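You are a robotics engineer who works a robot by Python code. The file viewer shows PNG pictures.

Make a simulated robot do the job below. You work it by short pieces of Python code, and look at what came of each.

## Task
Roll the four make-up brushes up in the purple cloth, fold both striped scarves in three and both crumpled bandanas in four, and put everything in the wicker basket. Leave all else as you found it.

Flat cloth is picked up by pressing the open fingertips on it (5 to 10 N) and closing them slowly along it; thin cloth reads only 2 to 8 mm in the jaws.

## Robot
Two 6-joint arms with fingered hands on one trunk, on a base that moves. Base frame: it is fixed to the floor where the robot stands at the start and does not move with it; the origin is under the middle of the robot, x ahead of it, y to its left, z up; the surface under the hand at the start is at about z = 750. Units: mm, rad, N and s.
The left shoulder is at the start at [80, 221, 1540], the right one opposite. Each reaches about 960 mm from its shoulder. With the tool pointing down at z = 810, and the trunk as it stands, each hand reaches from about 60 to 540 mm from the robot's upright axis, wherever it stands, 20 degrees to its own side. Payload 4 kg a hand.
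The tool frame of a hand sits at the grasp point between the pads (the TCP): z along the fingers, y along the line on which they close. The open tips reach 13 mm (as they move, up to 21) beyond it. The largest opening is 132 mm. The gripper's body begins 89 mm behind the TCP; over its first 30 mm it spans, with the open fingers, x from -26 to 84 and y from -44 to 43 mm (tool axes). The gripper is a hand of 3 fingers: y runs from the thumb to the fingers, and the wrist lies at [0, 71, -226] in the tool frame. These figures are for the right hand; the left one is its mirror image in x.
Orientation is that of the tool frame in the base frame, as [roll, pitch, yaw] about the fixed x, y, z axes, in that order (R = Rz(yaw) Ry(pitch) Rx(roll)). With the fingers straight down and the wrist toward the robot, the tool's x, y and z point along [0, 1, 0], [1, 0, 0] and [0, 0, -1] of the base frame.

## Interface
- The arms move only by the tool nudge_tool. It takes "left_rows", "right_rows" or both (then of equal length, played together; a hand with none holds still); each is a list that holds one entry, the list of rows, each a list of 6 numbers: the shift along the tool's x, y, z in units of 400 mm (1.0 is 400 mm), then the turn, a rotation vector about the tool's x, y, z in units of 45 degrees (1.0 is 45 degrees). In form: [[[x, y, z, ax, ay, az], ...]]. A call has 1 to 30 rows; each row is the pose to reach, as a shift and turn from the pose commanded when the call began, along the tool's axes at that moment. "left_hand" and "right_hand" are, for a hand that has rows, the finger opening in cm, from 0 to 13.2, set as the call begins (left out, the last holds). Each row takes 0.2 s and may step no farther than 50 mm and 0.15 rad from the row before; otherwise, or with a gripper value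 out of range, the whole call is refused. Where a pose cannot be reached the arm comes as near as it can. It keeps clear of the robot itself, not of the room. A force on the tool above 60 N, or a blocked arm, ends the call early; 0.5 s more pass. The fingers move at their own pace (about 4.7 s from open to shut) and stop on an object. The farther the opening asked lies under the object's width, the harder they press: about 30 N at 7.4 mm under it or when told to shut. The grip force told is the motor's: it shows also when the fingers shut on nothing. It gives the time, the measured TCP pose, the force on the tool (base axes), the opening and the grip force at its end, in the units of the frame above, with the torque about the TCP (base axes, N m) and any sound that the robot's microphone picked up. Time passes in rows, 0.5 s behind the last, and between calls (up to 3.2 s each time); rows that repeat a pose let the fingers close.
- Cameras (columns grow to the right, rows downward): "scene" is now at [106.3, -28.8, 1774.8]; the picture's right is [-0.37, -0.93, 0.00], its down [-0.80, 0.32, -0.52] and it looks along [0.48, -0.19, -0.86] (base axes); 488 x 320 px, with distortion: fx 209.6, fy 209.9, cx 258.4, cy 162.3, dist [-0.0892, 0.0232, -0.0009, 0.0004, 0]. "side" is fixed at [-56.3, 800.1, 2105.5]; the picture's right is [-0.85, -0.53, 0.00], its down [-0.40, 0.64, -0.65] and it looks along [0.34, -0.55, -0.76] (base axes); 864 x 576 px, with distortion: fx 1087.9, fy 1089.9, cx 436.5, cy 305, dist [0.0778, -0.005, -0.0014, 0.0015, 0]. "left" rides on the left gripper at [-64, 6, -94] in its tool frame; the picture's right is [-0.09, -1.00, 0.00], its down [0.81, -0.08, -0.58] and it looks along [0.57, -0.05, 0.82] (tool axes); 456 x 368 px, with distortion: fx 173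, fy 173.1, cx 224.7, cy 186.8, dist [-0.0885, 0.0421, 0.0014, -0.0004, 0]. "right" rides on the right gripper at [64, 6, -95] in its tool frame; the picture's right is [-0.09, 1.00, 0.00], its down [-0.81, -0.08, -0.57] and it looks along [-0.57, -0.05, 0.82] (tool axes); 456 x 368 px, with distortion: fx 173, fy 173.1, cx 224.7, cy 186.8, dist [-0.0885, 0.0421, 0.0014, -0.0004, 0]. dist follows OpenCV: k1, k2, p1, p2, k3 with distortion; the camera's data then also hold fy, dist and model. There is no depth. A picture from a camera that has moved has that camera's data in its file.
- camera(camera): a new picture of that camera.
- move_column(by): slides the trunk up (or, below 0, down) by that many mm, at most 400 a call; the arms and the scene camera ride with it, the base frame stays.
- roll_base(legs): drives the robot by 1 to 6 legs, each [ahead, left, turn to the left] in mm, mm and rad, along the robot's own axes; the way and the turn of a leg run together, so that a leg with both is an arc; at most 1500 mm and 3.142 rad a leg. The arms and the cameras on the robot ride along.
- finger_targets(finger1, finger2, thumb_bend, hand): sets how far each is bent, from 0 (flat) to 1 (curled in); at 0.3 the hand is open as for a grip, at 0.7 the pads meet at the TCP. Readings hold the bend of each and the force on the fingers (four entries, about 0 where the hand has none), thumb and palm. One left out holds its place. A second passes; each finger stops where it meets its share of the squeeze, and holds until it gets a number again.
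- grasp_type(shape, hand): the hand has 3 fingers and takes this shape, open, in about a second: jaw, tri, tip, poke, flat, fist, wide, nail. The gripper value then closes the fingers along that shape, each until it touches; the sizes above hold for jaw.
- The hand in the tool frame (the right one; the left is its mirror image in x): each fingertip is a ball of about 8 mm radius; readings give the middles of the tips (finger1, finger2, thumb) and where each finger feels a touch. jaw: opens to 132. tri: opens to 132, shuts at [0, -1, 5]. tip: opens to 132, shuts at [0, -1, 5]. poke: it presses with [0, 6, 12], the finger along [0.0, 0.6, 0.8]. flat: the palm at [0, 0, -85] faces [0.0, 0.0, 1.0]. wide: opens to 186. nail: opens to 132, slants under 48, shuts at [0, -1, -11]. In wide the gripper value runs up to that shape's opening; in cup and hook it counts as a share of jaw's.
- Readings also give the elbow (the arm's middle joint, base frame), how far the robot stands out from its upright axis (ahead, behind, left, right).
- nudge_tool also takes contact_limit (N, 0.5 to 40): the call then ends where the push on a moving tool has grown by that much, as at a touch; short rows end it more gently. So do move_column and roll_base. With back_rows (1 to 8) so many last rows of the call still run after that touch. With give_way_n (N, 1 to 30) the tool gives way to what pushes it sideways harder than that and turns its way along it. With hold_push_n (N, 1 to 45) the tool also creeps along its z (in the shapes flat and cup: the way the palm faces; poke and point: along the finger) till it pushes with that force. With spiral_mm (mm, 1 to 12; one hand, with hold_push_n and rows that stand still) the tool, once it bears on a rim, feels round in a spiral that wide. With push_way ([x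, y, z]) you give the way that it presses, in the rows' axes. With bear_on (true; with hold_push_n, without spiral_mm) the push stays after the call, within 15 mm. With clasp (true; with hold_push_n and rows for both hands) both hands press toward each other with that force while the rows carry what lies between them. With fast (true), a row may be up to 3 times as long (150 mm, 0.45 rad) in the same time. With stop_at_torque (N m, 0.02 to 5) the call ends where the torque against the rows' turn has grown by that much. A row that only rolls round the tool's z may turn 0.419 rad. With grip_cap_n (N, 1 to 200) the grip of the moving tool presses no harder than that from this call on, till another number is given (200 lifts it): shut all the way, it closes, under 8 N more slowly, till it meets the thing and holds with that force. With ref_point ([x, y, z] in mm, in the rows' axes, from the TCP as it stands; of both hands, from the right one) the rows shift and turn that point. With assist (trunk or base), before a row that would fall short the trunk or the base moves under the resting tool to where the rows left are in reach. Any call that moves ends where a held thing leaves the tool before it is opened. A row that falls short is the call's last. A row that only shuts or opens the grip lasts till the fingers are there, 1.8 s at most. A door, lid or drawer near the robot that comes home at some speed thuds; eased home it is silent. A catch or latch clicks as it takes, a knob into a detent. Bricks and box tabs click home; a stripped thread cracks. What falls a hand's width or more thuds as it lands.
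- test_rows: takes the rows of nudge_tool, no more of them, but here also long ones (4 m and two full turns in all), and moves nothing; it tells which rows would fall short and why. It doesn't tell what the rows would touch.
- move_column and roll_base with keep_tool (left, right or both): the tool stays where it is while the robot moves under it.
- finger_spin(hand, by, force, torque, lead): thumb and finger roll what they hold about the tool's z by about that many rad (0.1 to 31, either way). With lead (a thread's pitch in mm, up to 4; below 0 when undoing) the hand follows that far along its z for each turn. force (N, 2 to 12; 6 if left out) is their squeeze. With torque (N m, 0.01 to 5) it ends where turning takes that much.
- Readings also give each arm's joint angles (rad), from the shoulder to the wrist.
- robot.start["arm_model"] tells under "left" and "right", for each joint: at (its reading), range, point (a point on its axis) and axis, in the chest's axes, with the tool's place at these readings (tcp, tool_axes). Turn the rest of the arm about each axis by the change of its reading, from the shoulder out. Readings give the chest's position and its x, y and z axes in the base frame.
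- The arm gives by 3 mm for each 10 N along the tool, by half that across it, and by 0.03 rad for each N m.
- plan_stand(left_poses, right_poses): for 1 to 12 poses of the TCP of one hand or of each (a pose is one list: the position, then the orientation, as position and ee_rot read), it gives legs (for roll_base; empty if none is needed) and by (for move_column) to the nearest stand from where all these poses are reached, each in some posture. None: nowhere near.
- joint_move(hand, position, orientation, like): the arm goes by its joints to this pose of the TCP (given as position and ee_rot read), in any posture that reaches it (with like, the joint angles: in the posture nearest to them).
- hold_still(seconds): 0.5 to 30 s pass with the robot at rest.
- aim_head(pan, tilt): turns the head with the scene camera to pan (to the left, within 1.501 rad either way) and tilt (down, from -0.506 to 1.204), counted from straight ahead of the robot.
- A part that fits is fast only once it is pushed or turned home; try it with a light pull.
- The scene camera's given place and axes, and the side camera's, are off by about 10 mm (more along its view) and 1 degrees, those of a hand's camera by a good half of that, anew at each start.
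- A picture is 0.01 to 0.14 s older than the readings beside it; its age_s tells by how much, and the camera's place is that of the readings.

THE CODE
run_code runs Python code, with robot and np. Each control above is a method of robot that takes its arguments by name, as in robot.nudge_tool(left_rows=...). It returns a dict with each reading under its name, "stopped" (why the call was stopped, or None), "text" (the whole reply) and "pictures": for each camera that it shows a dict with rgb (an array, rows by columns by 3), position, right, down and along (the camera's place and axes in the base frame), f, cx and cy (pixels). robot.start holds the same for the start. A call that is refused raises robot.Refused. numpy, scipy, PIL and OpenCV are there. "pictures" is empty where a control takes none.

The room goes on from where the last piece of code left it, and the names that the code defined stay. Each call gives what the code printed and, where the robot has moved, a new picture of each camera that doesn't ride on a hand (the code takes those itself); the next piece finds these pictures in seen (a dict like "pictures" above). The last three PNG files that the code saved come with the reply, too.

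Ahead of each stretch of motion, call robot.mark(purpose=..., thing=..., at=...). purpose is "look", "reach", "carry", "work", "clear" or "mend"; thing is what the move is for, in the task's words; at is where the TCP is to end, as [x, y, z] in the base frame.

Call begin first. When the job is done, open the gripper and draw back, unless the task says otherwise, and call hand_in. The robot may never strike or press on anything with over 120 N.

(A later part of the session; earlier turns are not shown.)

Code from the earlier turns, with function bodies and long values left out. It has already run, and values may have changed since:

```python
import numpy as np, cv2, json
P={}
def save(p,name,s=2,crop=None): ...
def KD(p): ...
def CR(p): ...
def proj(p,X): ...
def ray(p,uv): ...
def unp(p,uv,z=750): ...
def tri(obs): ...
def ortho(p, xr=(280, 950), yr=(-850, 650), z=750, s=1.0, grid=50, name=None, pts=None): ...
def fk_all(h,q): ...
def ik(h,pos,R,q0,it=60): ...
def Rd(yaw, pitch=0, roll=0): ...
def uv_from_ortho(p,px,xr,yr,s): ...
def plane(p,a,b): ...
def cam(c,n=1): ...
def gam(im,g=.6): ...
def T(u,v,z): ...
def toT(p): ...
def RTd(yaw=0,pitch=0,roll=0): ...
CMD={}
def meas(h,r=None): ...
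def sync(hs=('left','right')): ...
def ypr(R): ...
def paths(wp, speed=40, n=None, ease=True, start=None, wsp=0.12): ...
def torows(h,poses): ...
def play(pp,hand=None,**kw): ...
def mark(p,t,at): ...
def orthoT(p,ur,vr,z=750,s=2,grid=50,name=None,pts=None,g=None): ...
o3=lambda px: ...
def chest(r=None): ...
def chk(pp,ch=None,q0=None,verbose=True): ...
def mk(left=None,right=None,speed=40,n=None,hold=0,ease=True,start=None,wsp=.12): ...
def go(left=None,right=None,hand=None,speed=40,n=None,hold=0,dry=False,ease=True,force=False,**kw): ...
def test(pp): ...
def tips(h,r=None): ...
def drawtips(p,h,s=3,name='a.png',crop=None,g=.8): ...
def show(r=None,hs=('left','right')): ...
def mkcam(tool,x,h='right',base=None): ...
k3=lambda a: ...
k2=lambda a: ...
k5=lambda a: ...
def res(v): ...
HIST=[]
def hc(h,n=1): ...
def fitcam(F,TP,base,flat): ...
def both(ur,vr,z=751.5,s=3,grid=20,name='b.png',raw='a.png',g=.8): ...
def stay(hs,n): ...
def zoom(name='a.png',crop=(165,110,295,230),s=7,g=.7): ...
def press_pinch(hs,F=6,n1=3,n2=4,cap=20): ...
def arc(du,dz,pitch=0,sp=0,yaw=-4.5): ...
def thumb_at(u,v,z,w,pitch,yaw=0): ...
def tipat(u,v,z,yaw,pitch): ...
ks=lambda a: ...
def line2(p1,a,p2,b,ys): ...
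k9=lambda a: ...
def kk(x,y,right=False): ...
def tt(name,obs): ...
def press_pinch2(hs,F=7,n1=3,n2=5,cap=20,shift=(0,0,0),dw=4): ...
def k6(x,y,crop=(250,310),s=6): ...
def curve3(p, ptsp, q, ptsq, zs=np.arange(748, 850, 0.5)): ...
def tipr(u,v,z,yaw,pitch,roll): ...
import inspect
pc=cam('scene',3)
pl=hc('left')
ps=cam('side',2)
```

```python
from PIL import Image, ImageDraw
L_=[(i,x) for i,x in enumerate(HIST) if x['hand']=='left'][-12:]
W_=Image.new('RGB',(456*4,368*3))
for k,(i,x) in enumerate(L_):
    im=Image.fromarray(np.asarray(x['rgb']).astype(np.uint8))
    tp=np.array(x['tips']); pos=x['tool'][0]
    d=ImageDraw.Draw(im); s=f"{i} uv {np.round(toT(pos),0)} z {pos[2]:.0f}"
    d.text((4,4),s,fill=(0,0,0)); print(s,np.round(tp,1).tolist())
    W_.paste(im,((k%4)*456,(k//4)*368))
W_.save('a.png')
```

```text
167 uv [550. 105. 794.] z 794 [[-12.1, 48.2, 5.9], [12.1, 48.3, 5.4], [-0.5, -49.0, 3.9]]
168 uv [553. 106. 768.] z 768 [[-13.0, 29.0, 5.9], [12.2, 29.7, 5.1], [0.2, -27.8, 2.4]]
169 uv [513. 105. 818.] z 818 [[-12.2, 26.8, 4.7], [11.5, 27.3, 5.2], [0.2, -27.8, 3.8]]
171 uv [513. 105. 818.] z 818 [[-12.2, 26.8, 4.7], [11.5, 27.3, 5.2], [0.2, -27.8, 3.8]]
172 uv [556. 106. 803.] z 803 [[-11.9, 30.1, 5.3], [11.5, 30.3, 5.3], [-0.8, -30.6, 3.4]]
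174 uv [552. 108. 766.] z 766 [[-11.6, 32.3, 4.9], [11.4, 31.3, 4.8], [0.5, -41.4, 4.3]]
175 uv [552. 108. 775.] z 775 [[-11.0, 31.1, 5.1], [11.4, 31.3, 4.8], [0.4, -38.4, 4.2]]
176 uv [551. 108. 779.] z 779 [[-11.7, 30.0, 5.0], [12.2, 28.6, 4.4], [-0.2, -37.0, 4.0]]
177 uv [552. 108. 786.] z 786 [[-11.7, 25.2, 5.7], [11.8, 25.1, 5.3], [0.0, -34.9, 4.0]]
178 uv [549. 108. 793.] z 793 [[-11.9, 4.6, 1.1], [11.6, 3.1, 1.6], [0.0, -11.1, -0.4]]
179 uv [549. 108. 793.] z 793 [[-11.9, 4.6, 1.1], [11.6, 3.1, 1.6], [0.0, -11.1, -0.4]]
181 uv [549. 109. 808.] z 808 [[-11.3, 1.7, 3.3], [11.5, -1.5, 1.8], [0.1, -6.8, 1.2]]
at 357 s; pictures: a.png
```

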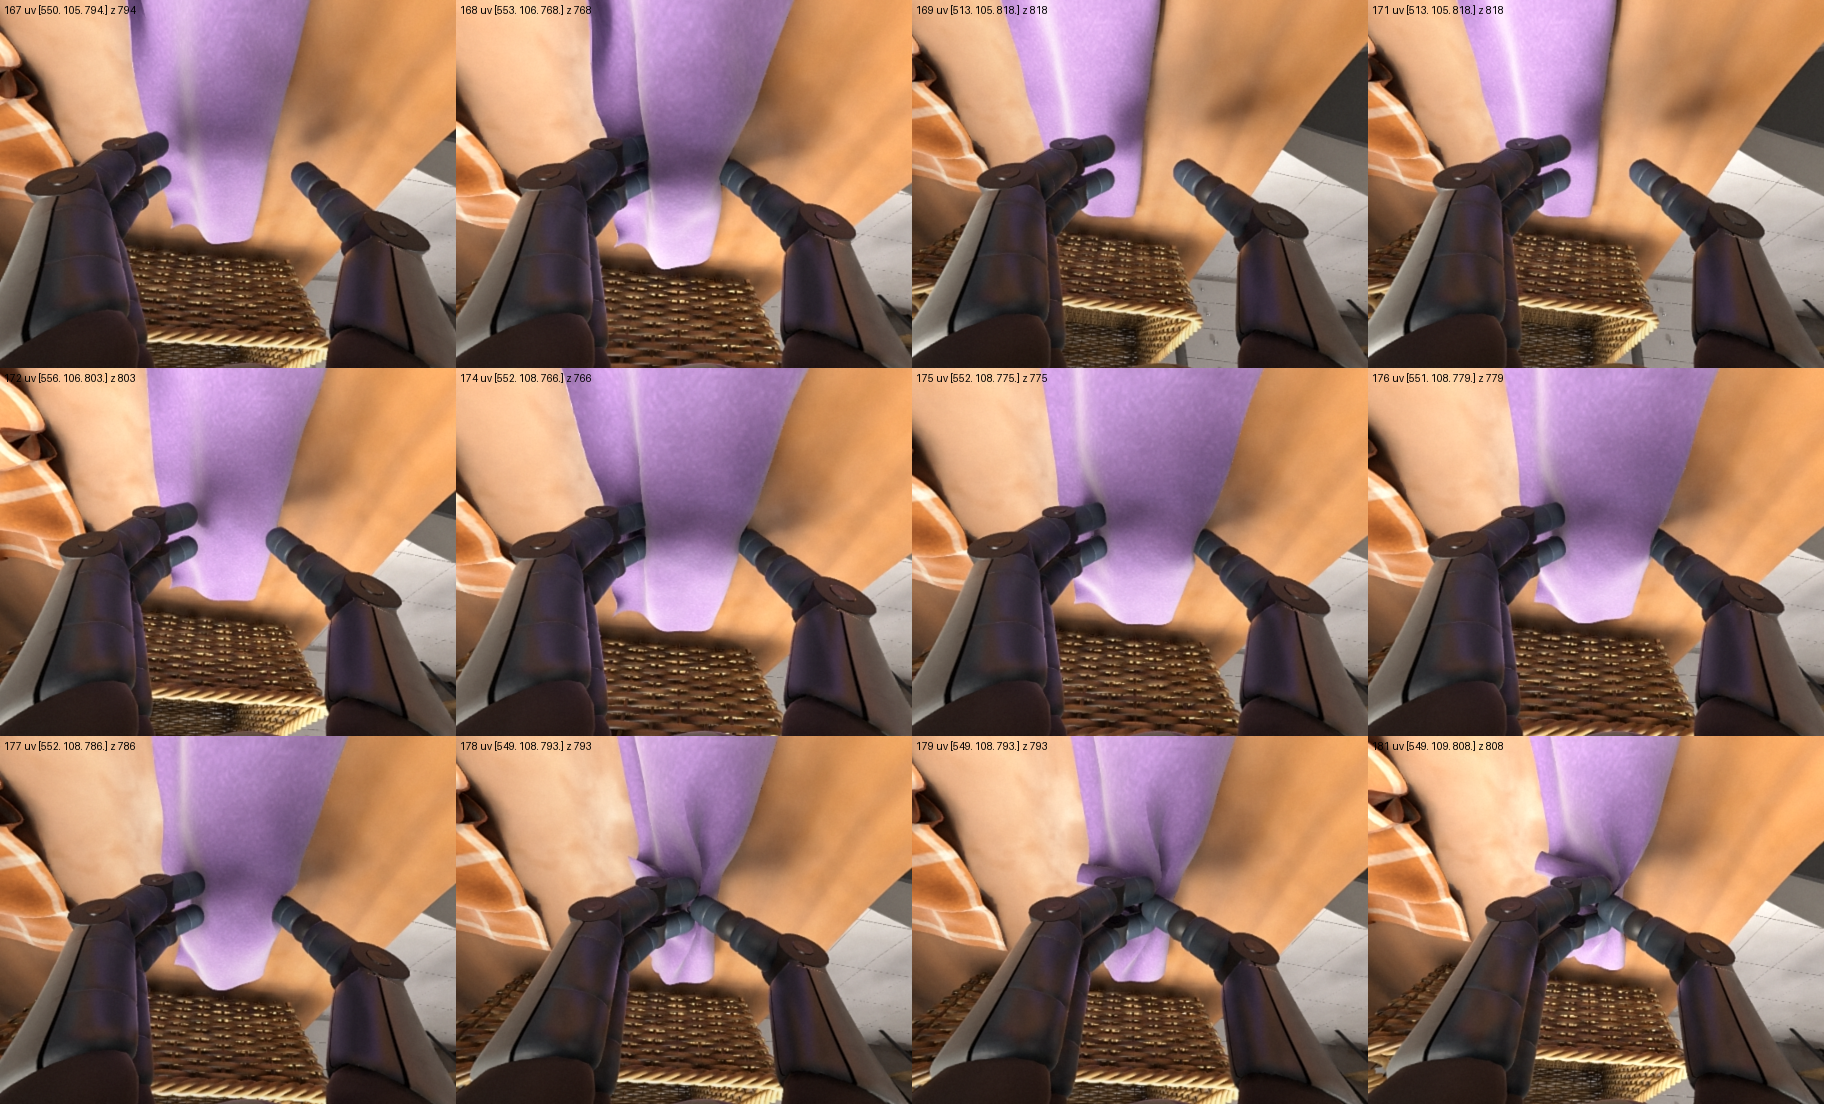

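```python
mark('mend','purple cloth: lay the outer flap back',(566,109,799))
r=go(left=[(558,109,805,3.8,0,0),(567,109,798,3.8,0,0)],n=4)
show(hs=['left'])
mark('mend','purple cloth: let go of the flap, go above the tail corners',(600,180,825))
r=go(left=[(574,109,798,3.8,0,0),(590,110,799,3.8,0,0)],hand={'left':26},n=6)
show(hs=['left'])
r=go(left=[(598,125,818,3,4,0),(596,176,826,3,6,0)],right=[(560,-90,850,2,12,0),(600,-8,826,3,6,0)],speed=35)
show()
both((490,670),((100,240),(-60,80)),z=755,s=4)
ps=cam('side',2); save(ps,'c.png',8,(270,340,470,490))
```

```text
t 357.9 stop  base [220.  37.] 0.2 chest z 1540.0
  left uvz [566.9 108.8 797.7] ypr [ 3.8  0.  -0.1] F [-0.5 -0.1 -0.6] w 4.0 g 19.7 ff [0.0, 0.0, 0.0, 0.0, 0.0, 0.0] q [-0.41  0.04  1.21  0.31 -1.88  0.47]
t 359.4 stop  base [220.  37.] 0.2 chest z 1539.9
  left uvz [589.9 109.8 798.6] ypr [ 3.8  0.  -0.1] F [-1.6 -1.2 -0.5] w 26.0 g 0.1 ff [0.1, 0.0, 0.1, 0.0, 0.1, 0.1] q [-0.38  0.1   1.14  0.3  -1.88  0.44]
t 361.4 stop  base [220.  37.] 0.2 chest z 1540.0
  left uvz [595.8 176.8 825.6] ypr [2.9 6.2 0. ] F [-0.   0.2  0.4] w 26.0 g 0.1 ff [0.1, 0.0, 0.1, 0.0, 0.0, 0.1] q [-0.23 -0.04  1.41  0.17 -1.93  0.29]
  right uvz [598.9  -8.9 825. ] ypr [ 2.8  5.8 -0.2] F [-0.6 -0.3  0.7] w 23.3 g 0.1 ff [0.1, 0.0, 0.1, 0.0, 0.0, 0.0] q [-0.47  0.06  1.29  0.24 -1.9   0.44]
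at 361 s; pictures: scene, side, a.png, b.png, c.png
```

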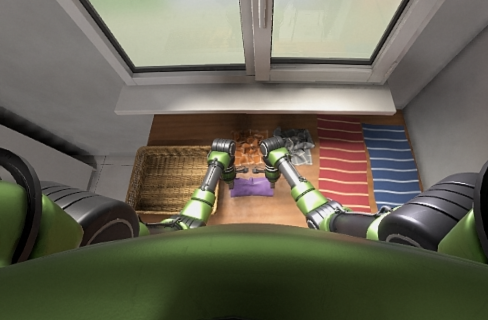

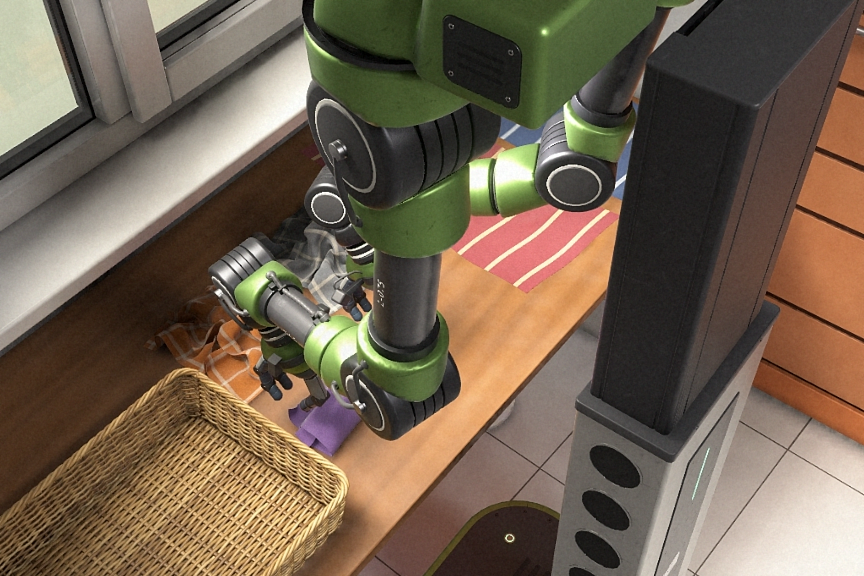

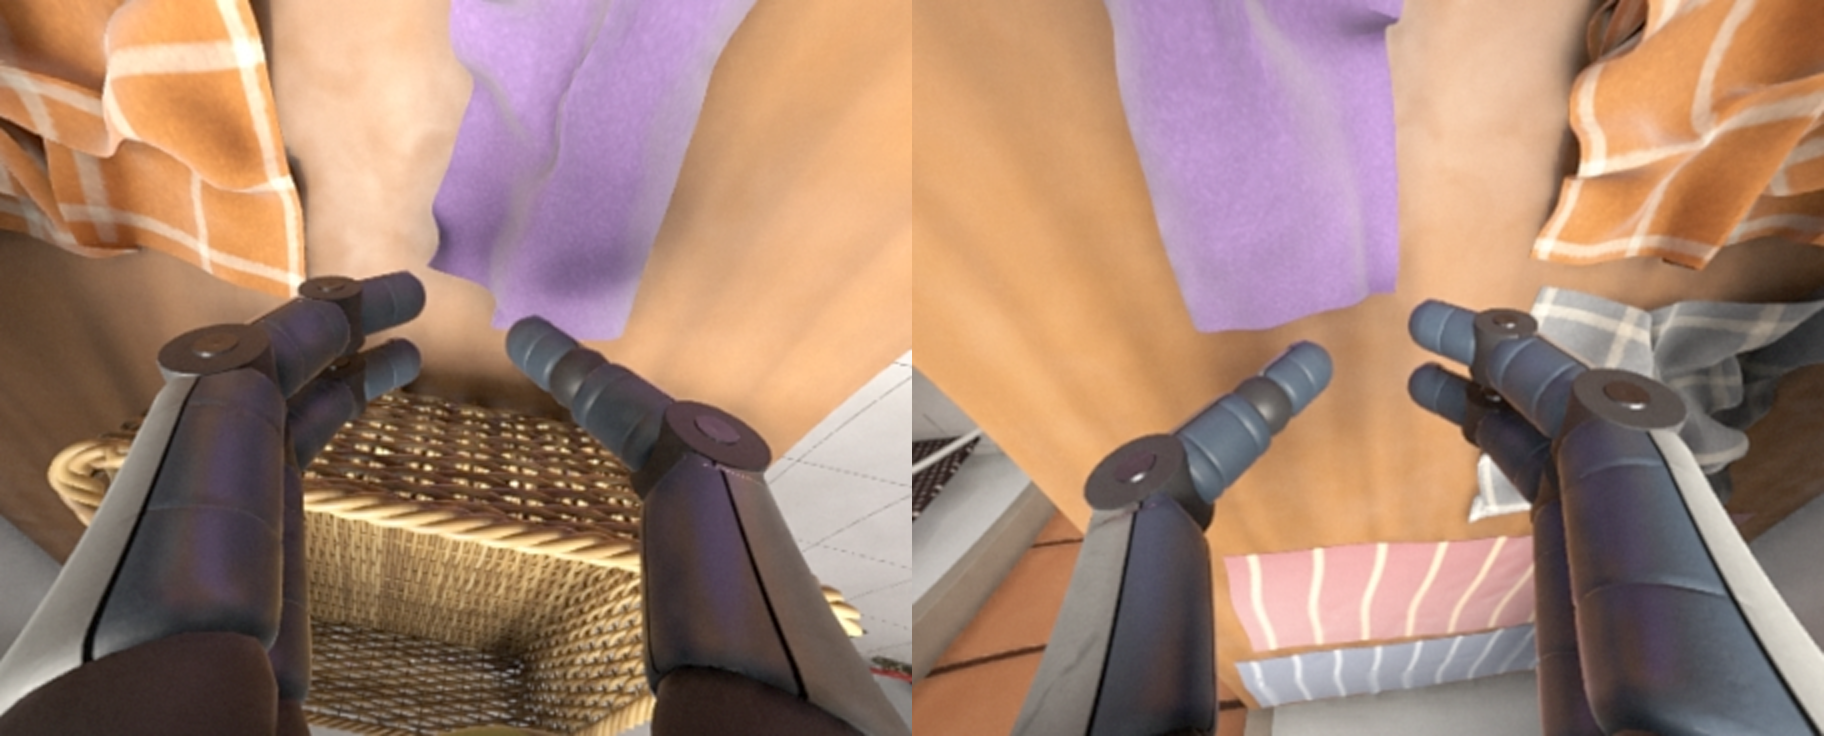

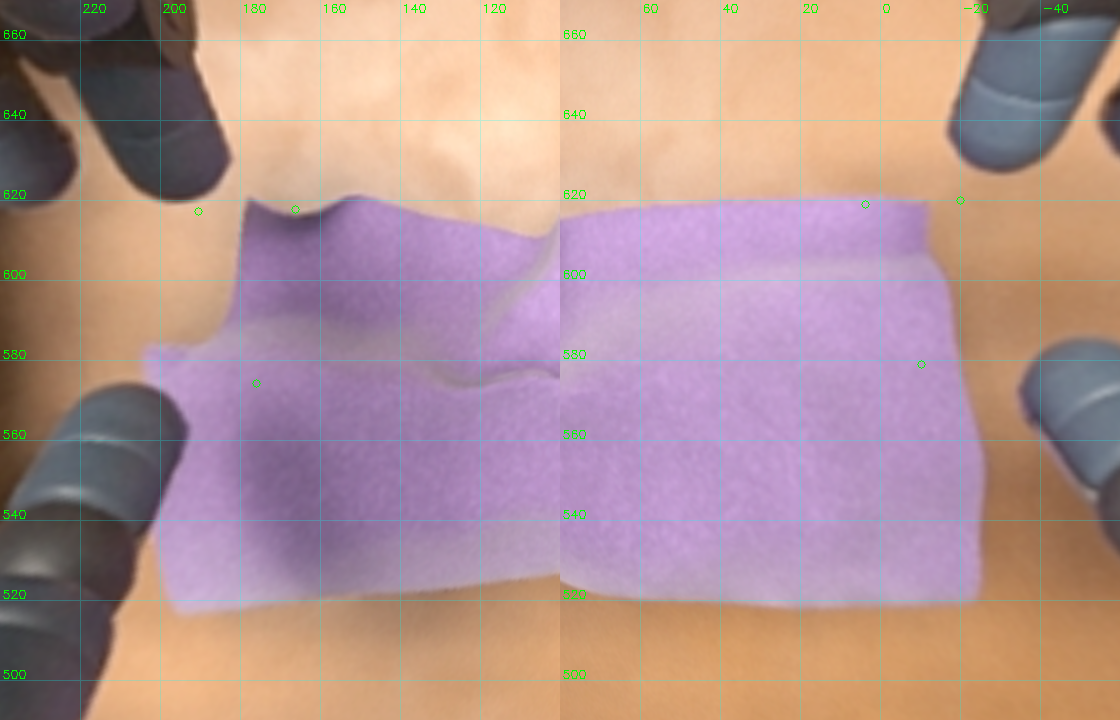

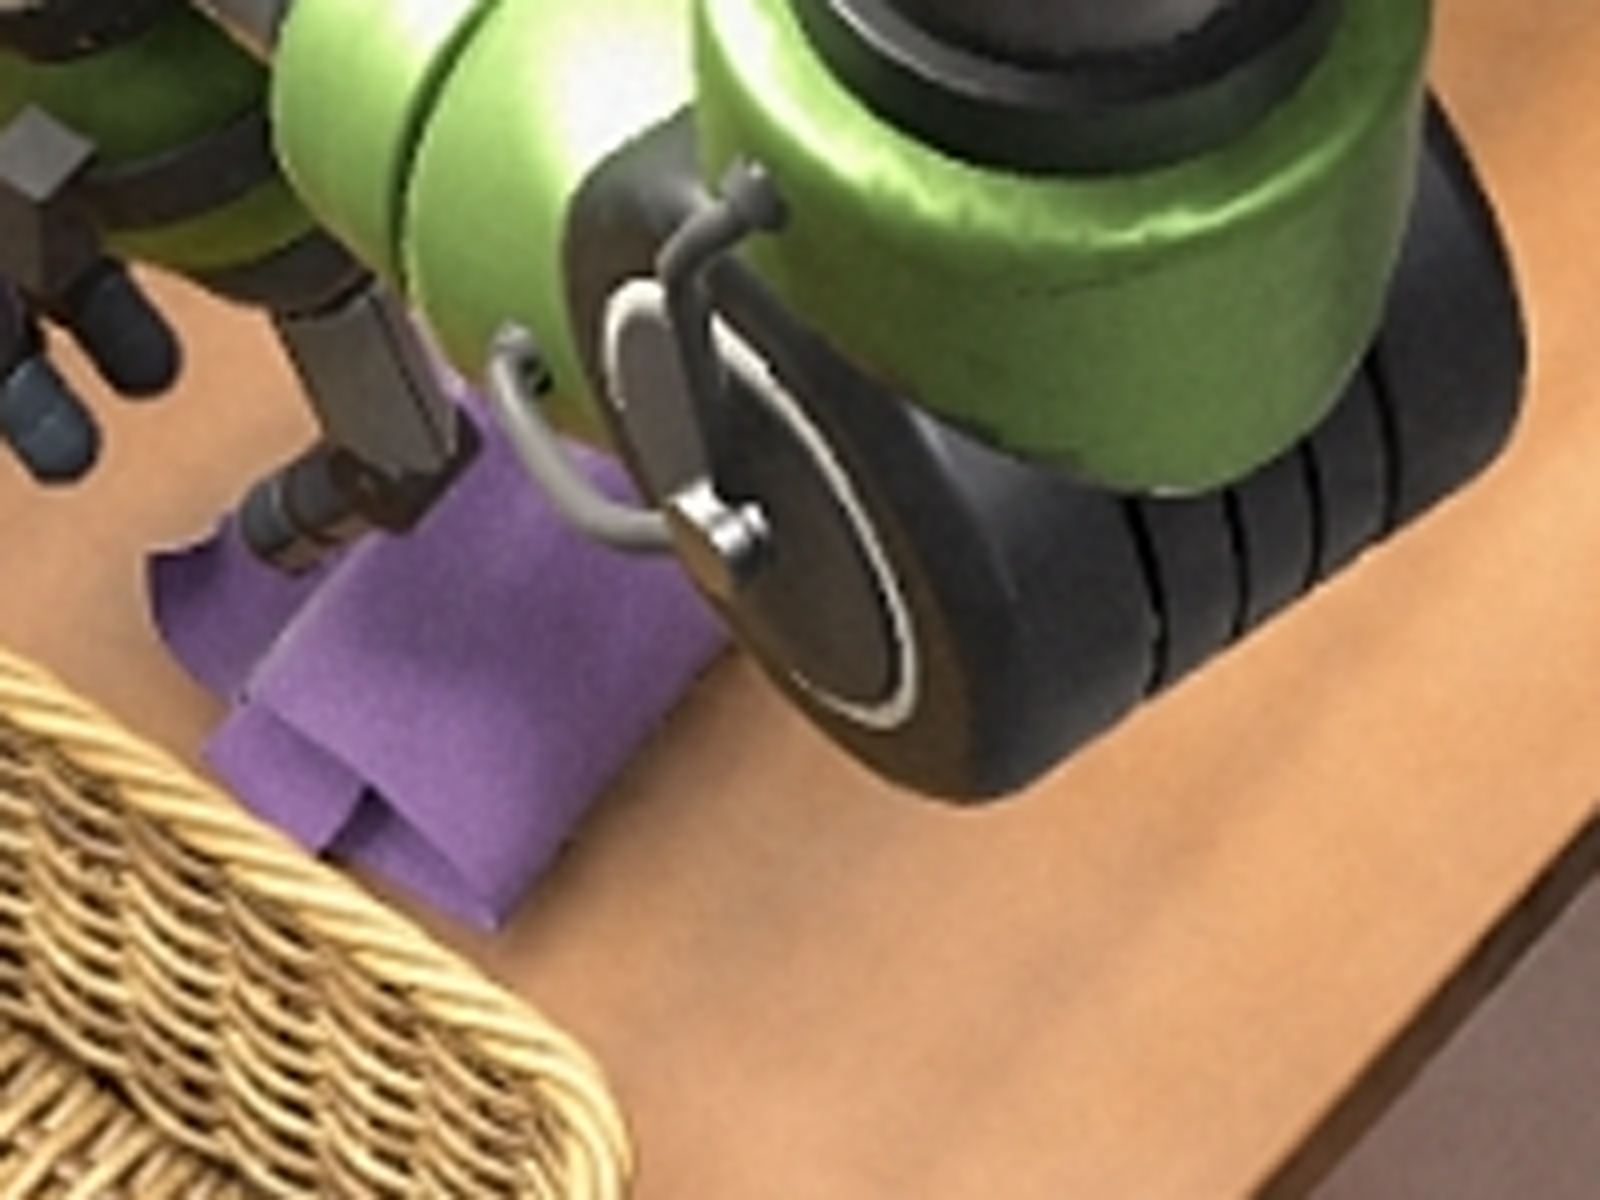

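```python
def tcp_for(pt_uvz,tool_pt,yaw,pitch,roll):
    R=RTd(yaw,pitch,roll) if False else None
    return R
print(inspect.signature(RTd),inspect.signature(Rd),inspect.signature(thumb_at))
print(np.round(RTd(0,10,0),3)); print(np.round(Rd(0,10,0),3))
print(tipr(600,100,760,0,10,0), tipat(600,100,760,0,10))
pl=P['left']; pr=P['right']
orthoT(pl,(490,660),(20,220),z=753,s=5,grid=20,name='a.png')
orthoT(pr,(490,660),(-50,150),z=753,s=5,grid=20,name='b.png')
```

```text
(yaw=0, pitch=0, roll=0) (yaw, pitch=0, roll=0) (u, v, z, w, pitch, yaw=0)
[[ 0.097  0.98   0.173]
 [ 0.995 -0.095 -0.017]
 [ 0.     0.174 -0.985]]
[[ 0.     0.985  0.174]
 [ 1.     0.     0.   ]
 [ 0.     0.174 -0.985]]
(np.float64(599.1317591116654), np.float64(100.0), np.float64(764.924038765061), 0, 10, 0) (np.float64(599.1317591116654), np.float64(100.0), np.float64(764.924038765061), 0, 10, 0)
at 361 s; pictures: a.png, b.png
```

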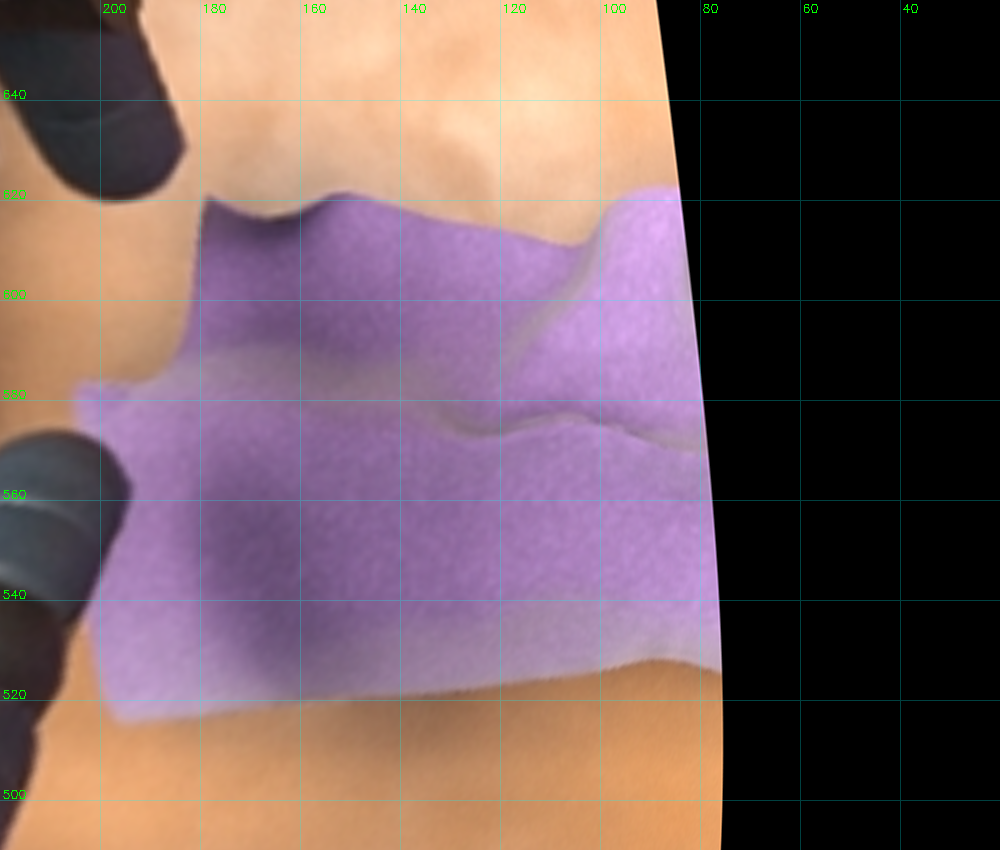

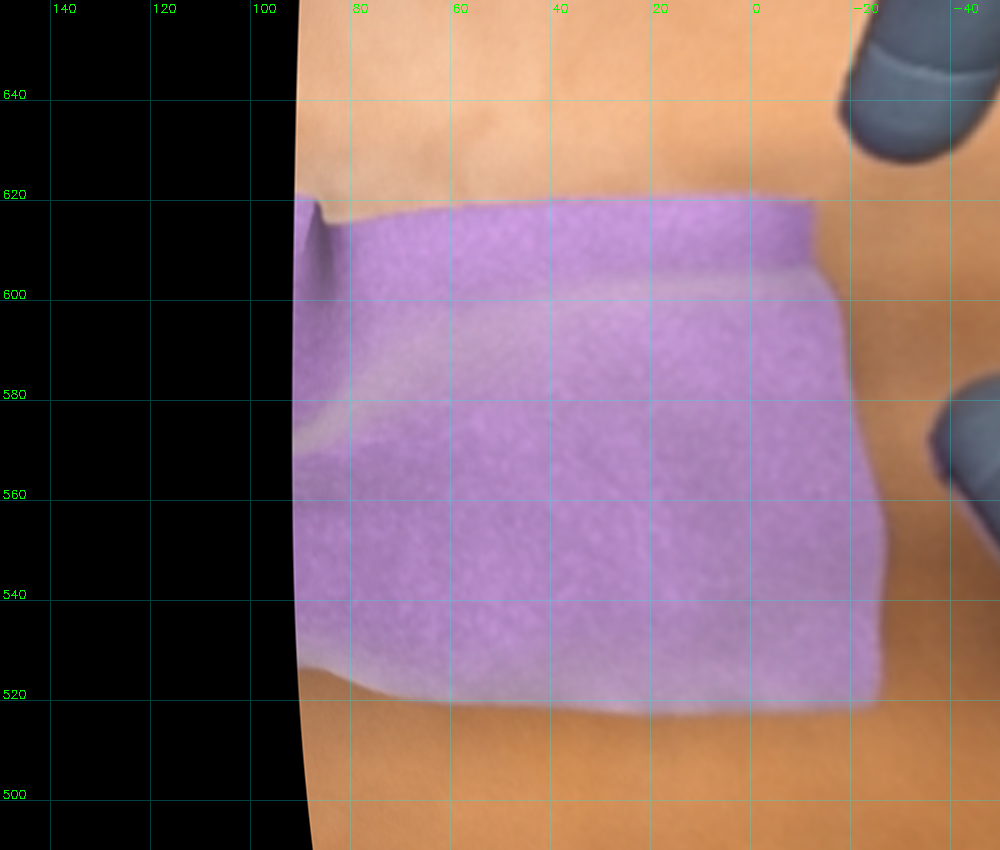

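```python
def thumbp(u,v,z,w,yaw,pitch,roll):
    R=Rd(yaw,pitch,roll); p=np.array([u,v,z])-R@np.array([0,-(w/2+8.5),4.4])
    return (p[0],p[1],p[2],yaw,pitch,roll)
mark('mend','purple cloth: smooth the tail',(628,178,767))
Lw=[thumbp(604,163,785,26,0,5,-9),thumbp(606,161,762.5,26,0,5,-10)]
Rw=[thumbp(608,3,785,23.3,0,5,9),thumbp(609,5,762.5,23.3,0,5,10)]
pp=go(left=Lw,right=Rw,speed=25,dry=True)
test(pp)
```

```text
chk left 5 rows; bad [] margin(rad,joint,row) (0.09, 5.0, 0.0) maxdq 0.11
 chk right 5 rows; bad [] margin(rad,joint,row) (0.13, 5.0, 0.0) maxdq 0.11
test 5 rows: ['every row is in reach']
at 361 s; pictures: scene, side
```

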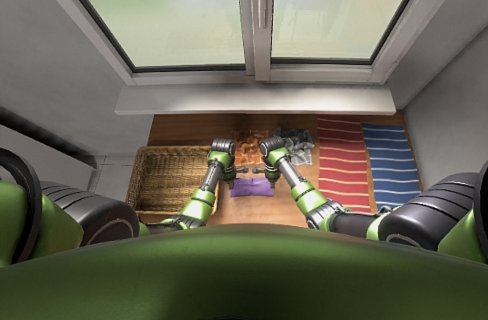

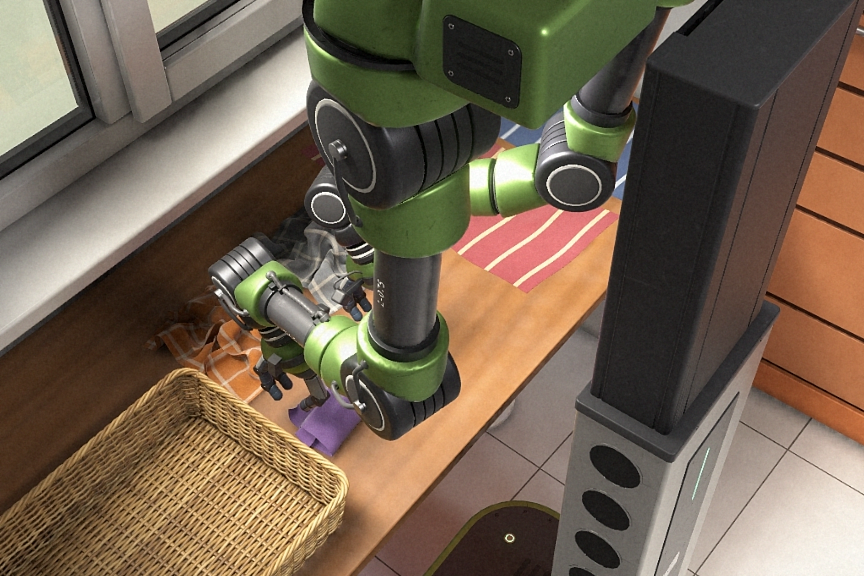

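```python
r=play(pp); show()
Lw=[thumbp(606,161,762.5,26,0,5,-10),thumbp(608,180,762.5,26,0,5,-10)]
Rw=[thumbp(609,5,762.5,23.3,0,5,10),thumbp(610,-5,762.5,23.3,0,5,10)]
pp1=go(left=Lw[1:],right=Rw[1:],n=6,dry=True)
pp0=stay(['left','right'],2)
print(type(pp0), {k:len(v) for k,v in pp0.items()}, {k:len(v) for k,v in pp1.items()})
pp={h:list(pp0[h])+list(pp1[h]) for h in pp1}
r=play(pp,hold_push_n=3); show()
both((490,670),((100,240),(-60,80)),z=753,s=4)
```

```text
t 363.0 stop  base [220.  37.] 0.2 chest z 1540.0
  left uvz [627.7 162.4 768.4] ypr [  0.1   5.  -10.1] F [-0.4  0.4  0.1] w 26.0 g 0.1 ff [0.1, 0.1, 0.1, 0.0, 0.1, 0.0] q [-0.15  0.13  1.01  0.23 -1.73  0.06]
  right uvz [627.1   2.2 767.4] ypr [-0.3  4.5  9.8] F [-1.6 -0.6  0.6] w 23.3 g 0.0 ff [0.0, 0.0, 0.0, 0.0, 0.0, 0.0] q [-0.36  0.21  0.91  0.35 -1.66  0.25]
 chk left 6 rows; bad [] margin(rad,joint,row) (0.27, 5.0, 3.0) maxdq 0.01
 chk right 6 rows; bad [] margin(rad,joint,row) (0.35, 5.0, 3.0) maxdq 0.01
<class 'dict'> {'left': 2, 'right': 2} {'left': 6, 'right': 6}
t 365.4 stop  base [220.  37.] 0.2 chest z 1540.0
  left uvz [629.8 179.8 767. ] ypr [  0.2   4.9 -10.1] F [-0.8 -2.3  4.7] w 26.2 g 0.1 ff [0.0, 0.1, 0.0, 0.0, 4.3, 0.1] q [-0.11  0.14  1.    0.21 -1.74  0.02]
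  right uvz [628.7  -6.5 766.4] ypr [-0.4  4.5  9.8] F [0.1 1.  4.2] w 24.1 g 0.0 ff [0.0, 0.1, 0.1, 0.1, 3.2, 0.1] q [-0.34  0.21  0.9   0.34 -1.66  0.23]
  extra {'left_touch': [None, None, [5.9, -22.7, 13.5]], 'right_touch': [None, None, [-4.4, -22.6, 13.9]]}
at 366 s; pictures: scene, side, a.png, b.png
```

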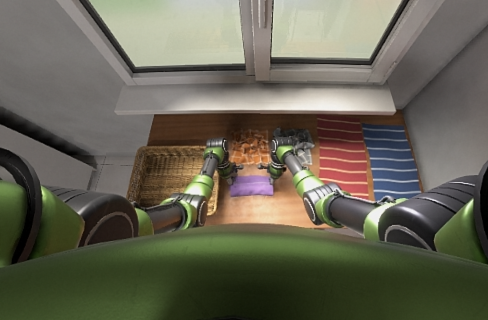

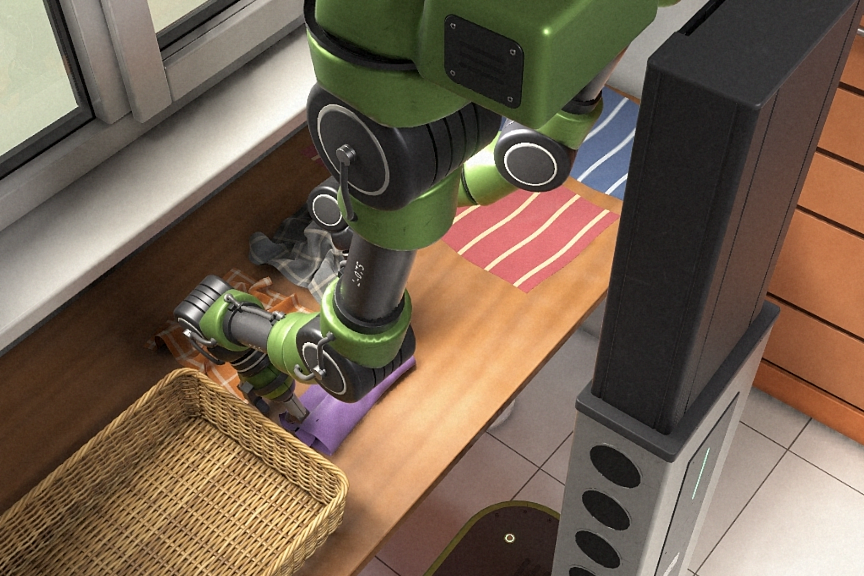

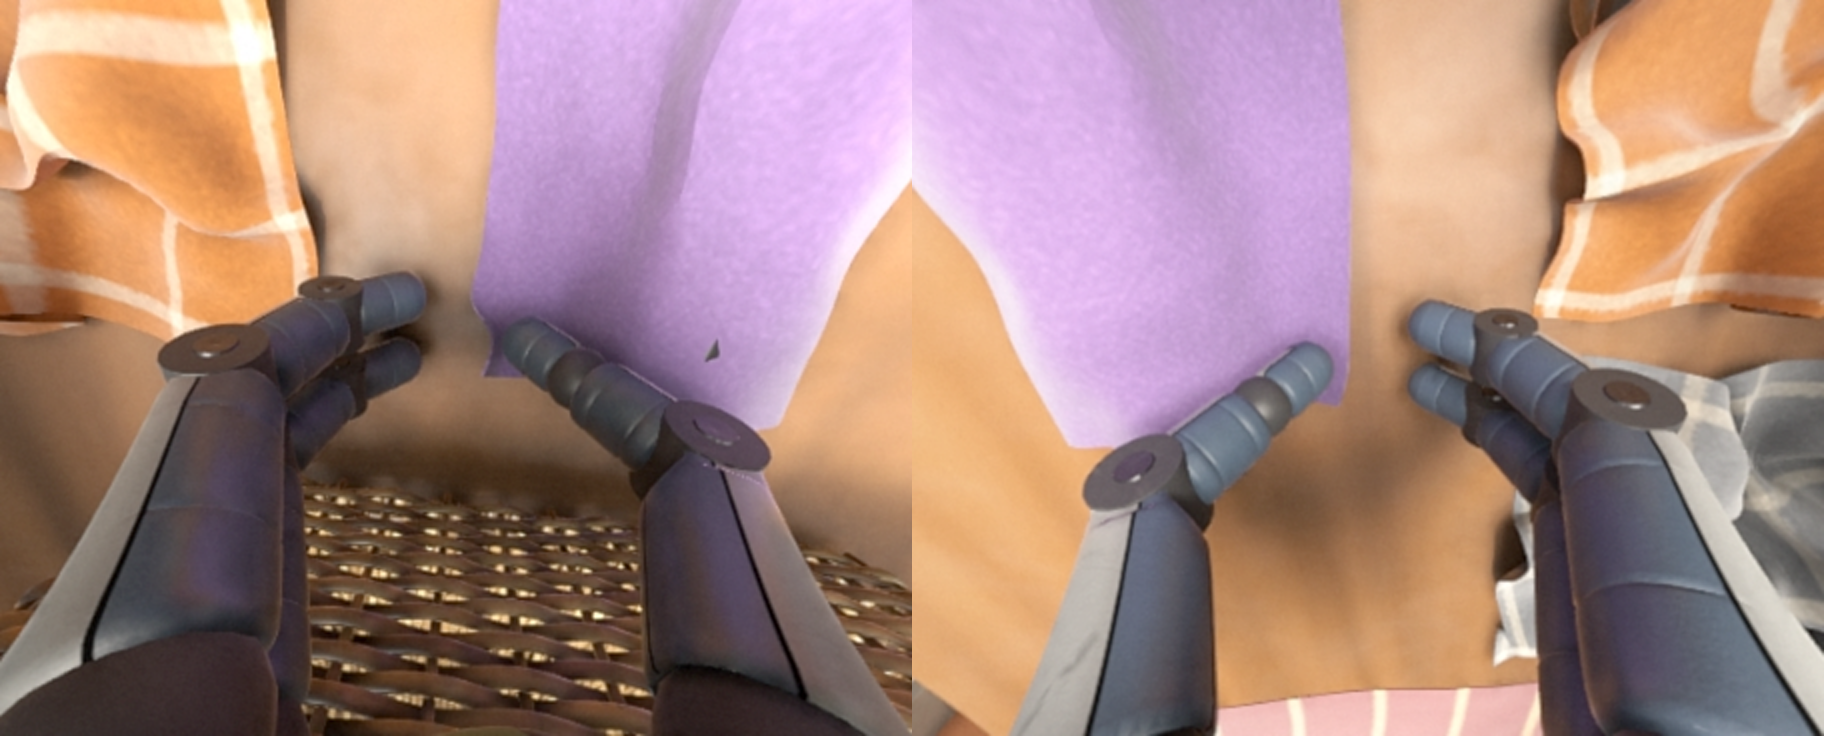

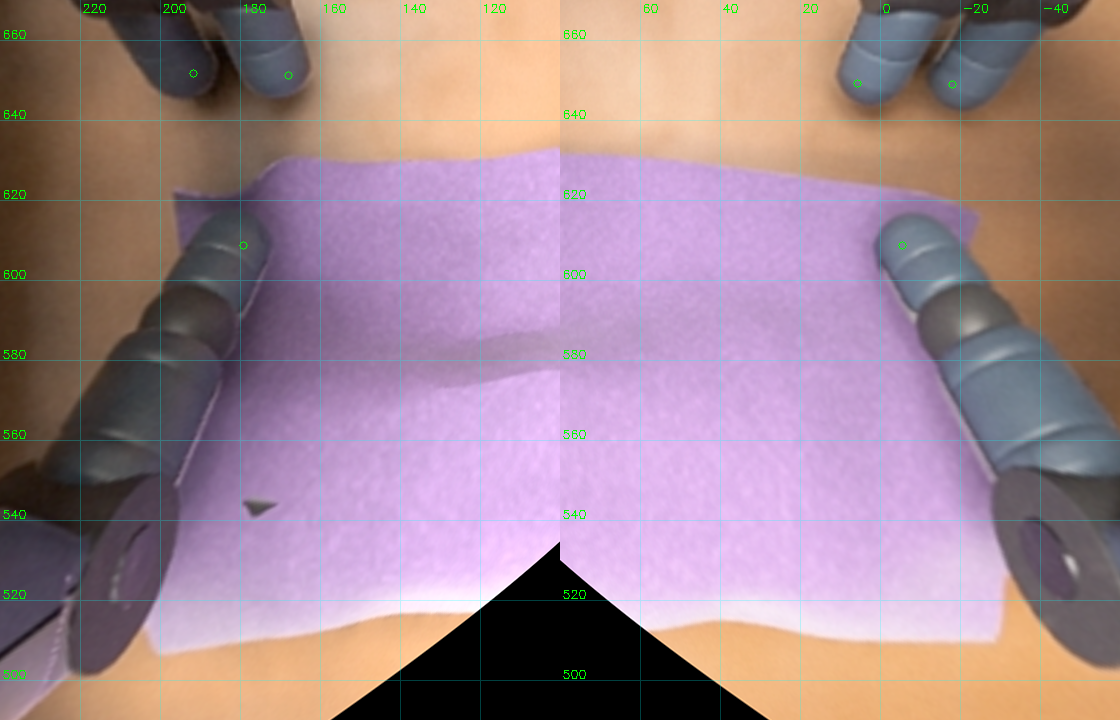

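```python
ps=cam('side',3); save(ps,'a.png',10,(270,370,430,480))
pc=cam('scene',3); save(pc,'b.png',12,(215,160,295,215))
x=gam(P['left']['rgb'],1.4) if False else None
save(P['left'],'c.png',6,(260,80,456,240))
```

```text
at 366 s; pictures: a.png, b.png, c.png
```

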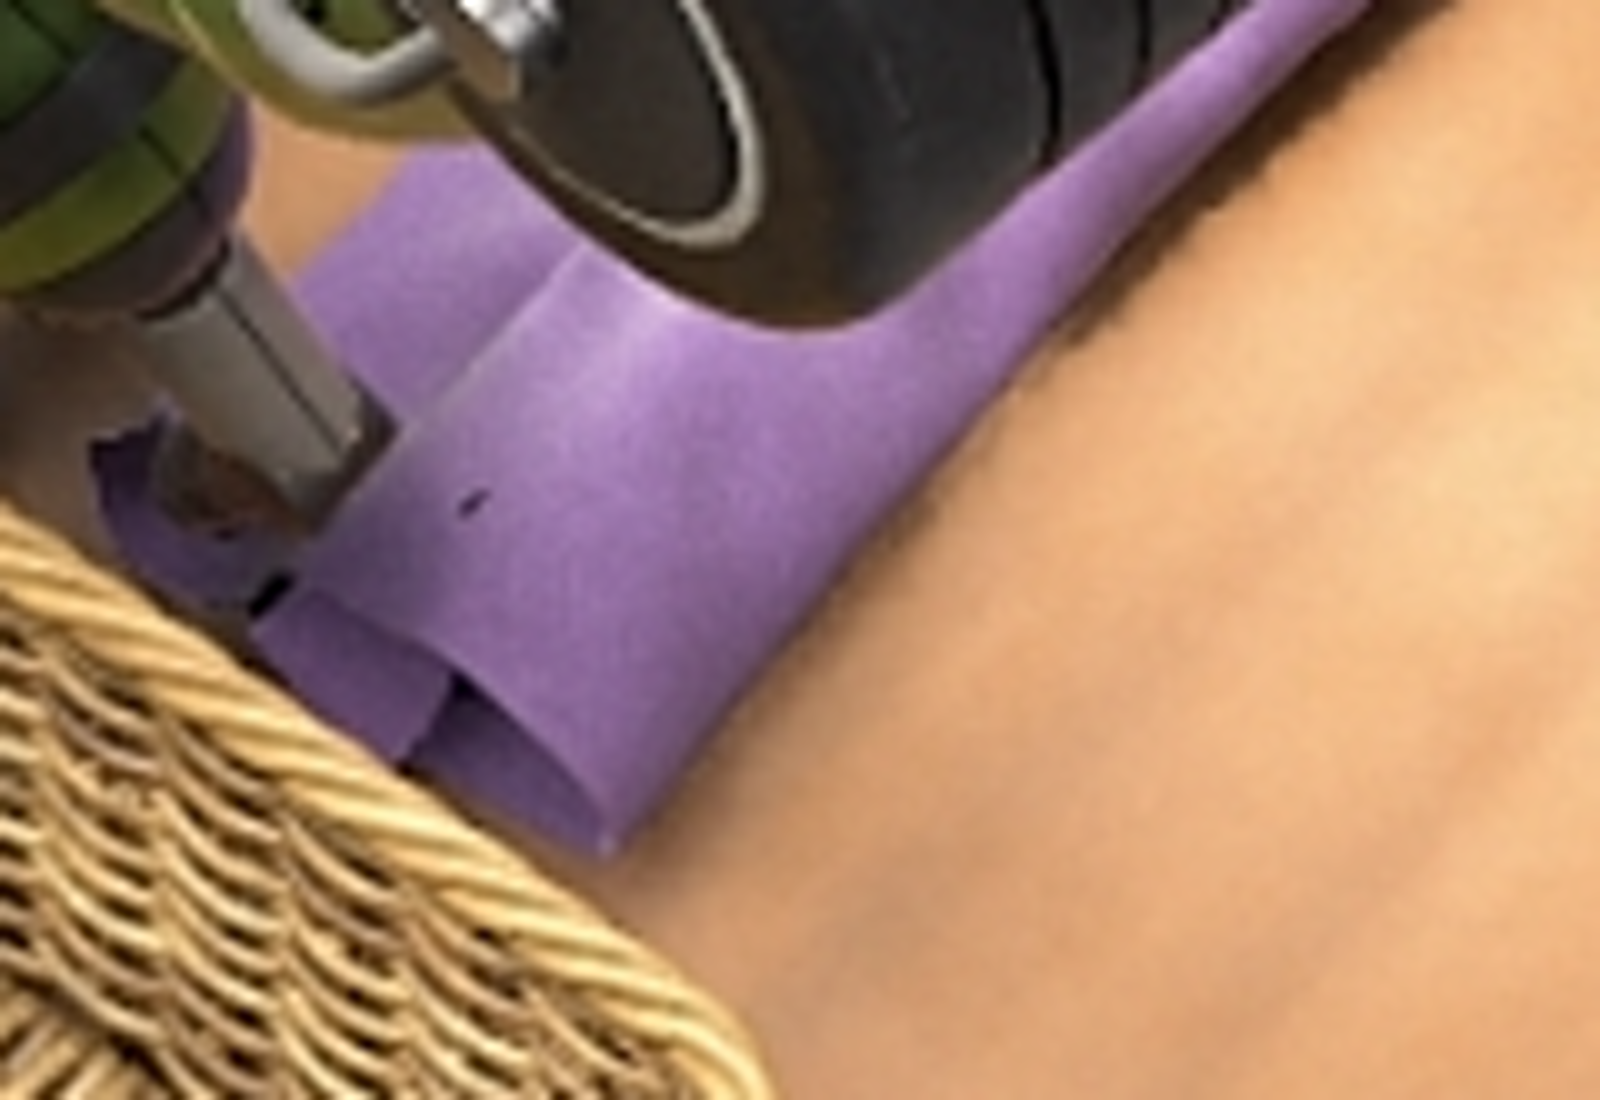

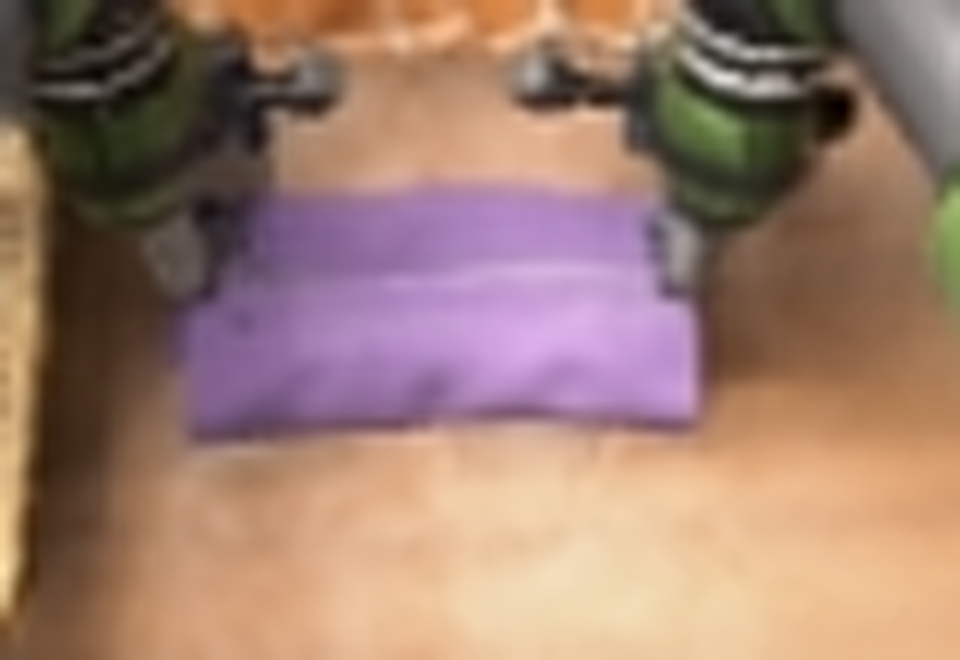

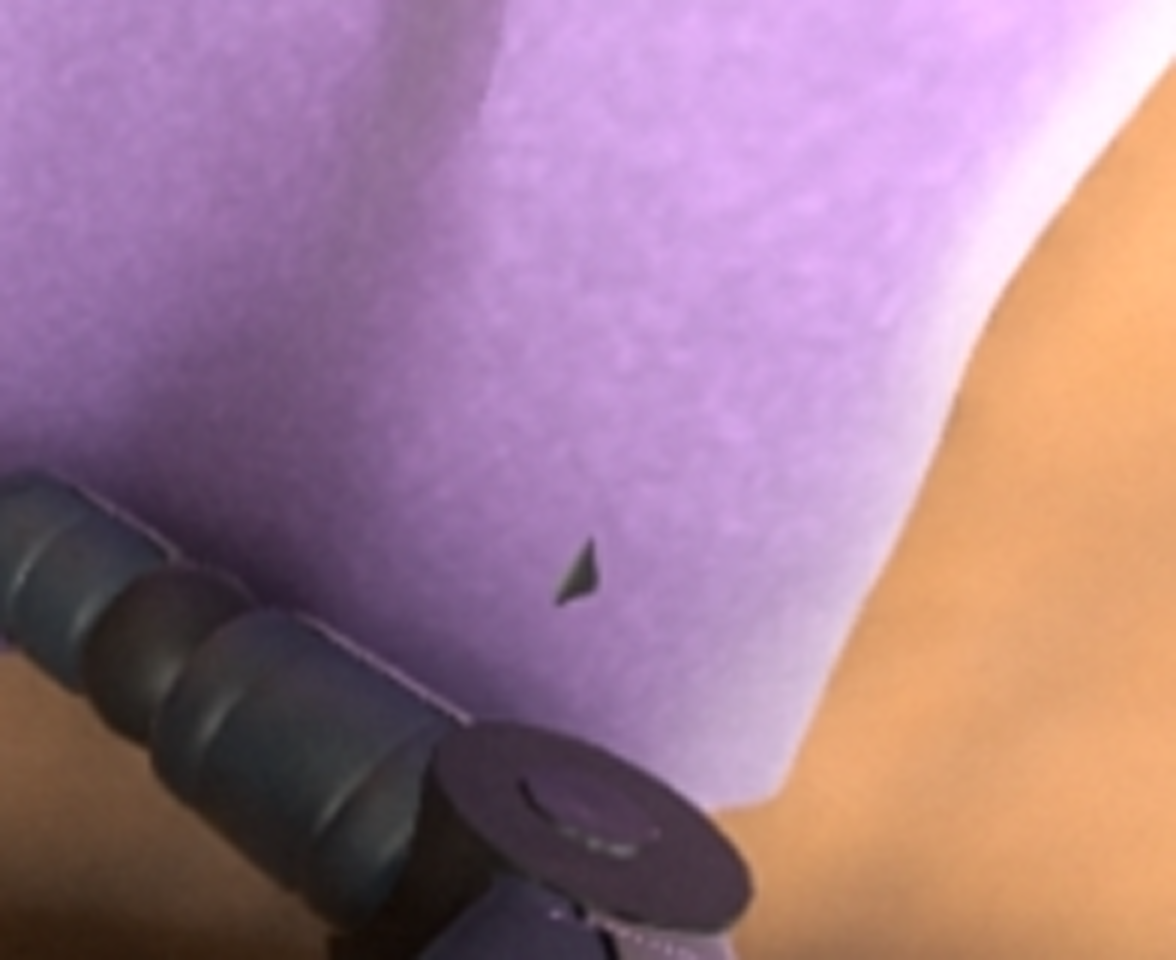

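```python
tt('tip',[(P['left'],(260+580/6-0.5,80+575/6-0.5)),(ps,(270+47.3-0.5,370+50.3-0.5))])
for nm,xy,z in [('inner edge end',(402,765),765),('inner edge at outer',(455,668),768),('near fold end',(608,855),756),('inner far fold end',(250,635),762),('tail corner',(92,440),756)]:
    p=unp(ps,(270+xy[0]/10-0.5,370+xy[1]/10-0.5),z); print(nm,np.round(toT(p),0))
```

```text
tip [564.9 167.8 780.9] [[np.float64(-0.8), np.float64(0.6)], [np.float64(0.3), np.float64(-0.1)]]
inner edge end [[551. 202. 765.]]
inner edge at outer [[555. 186. 768.]]
near fold end [[521. 191. 756.]]
inner far fold end [[586. 197. 762.]]
tail corner [[631. 183. 756.]]
at 366 s; pictures: none, as the robot has not moved
```

```python
idx=list(range(131,167,2))[:16]
W_=Image.new('RGB',(456*4,368*4))
for k,i in enumerate(idx):
    x=HIST[i]; im=Image.fromarray(np.asarray(x['rgb']).astype(np.uint8)); pos=x['tool'][0]
    d=ImageDraw.Draw(im); d.text((4,4),f"{i} {x['hand']} uv {np.round(toT(pos),0)} z {pos[2]:.0f}",fill=(0,0,0))
    W_.paste(im,((k%4)*456,(k//4)*368))
W_.save('a.png')
```

```text
at 366 s; pictures: a.png
```

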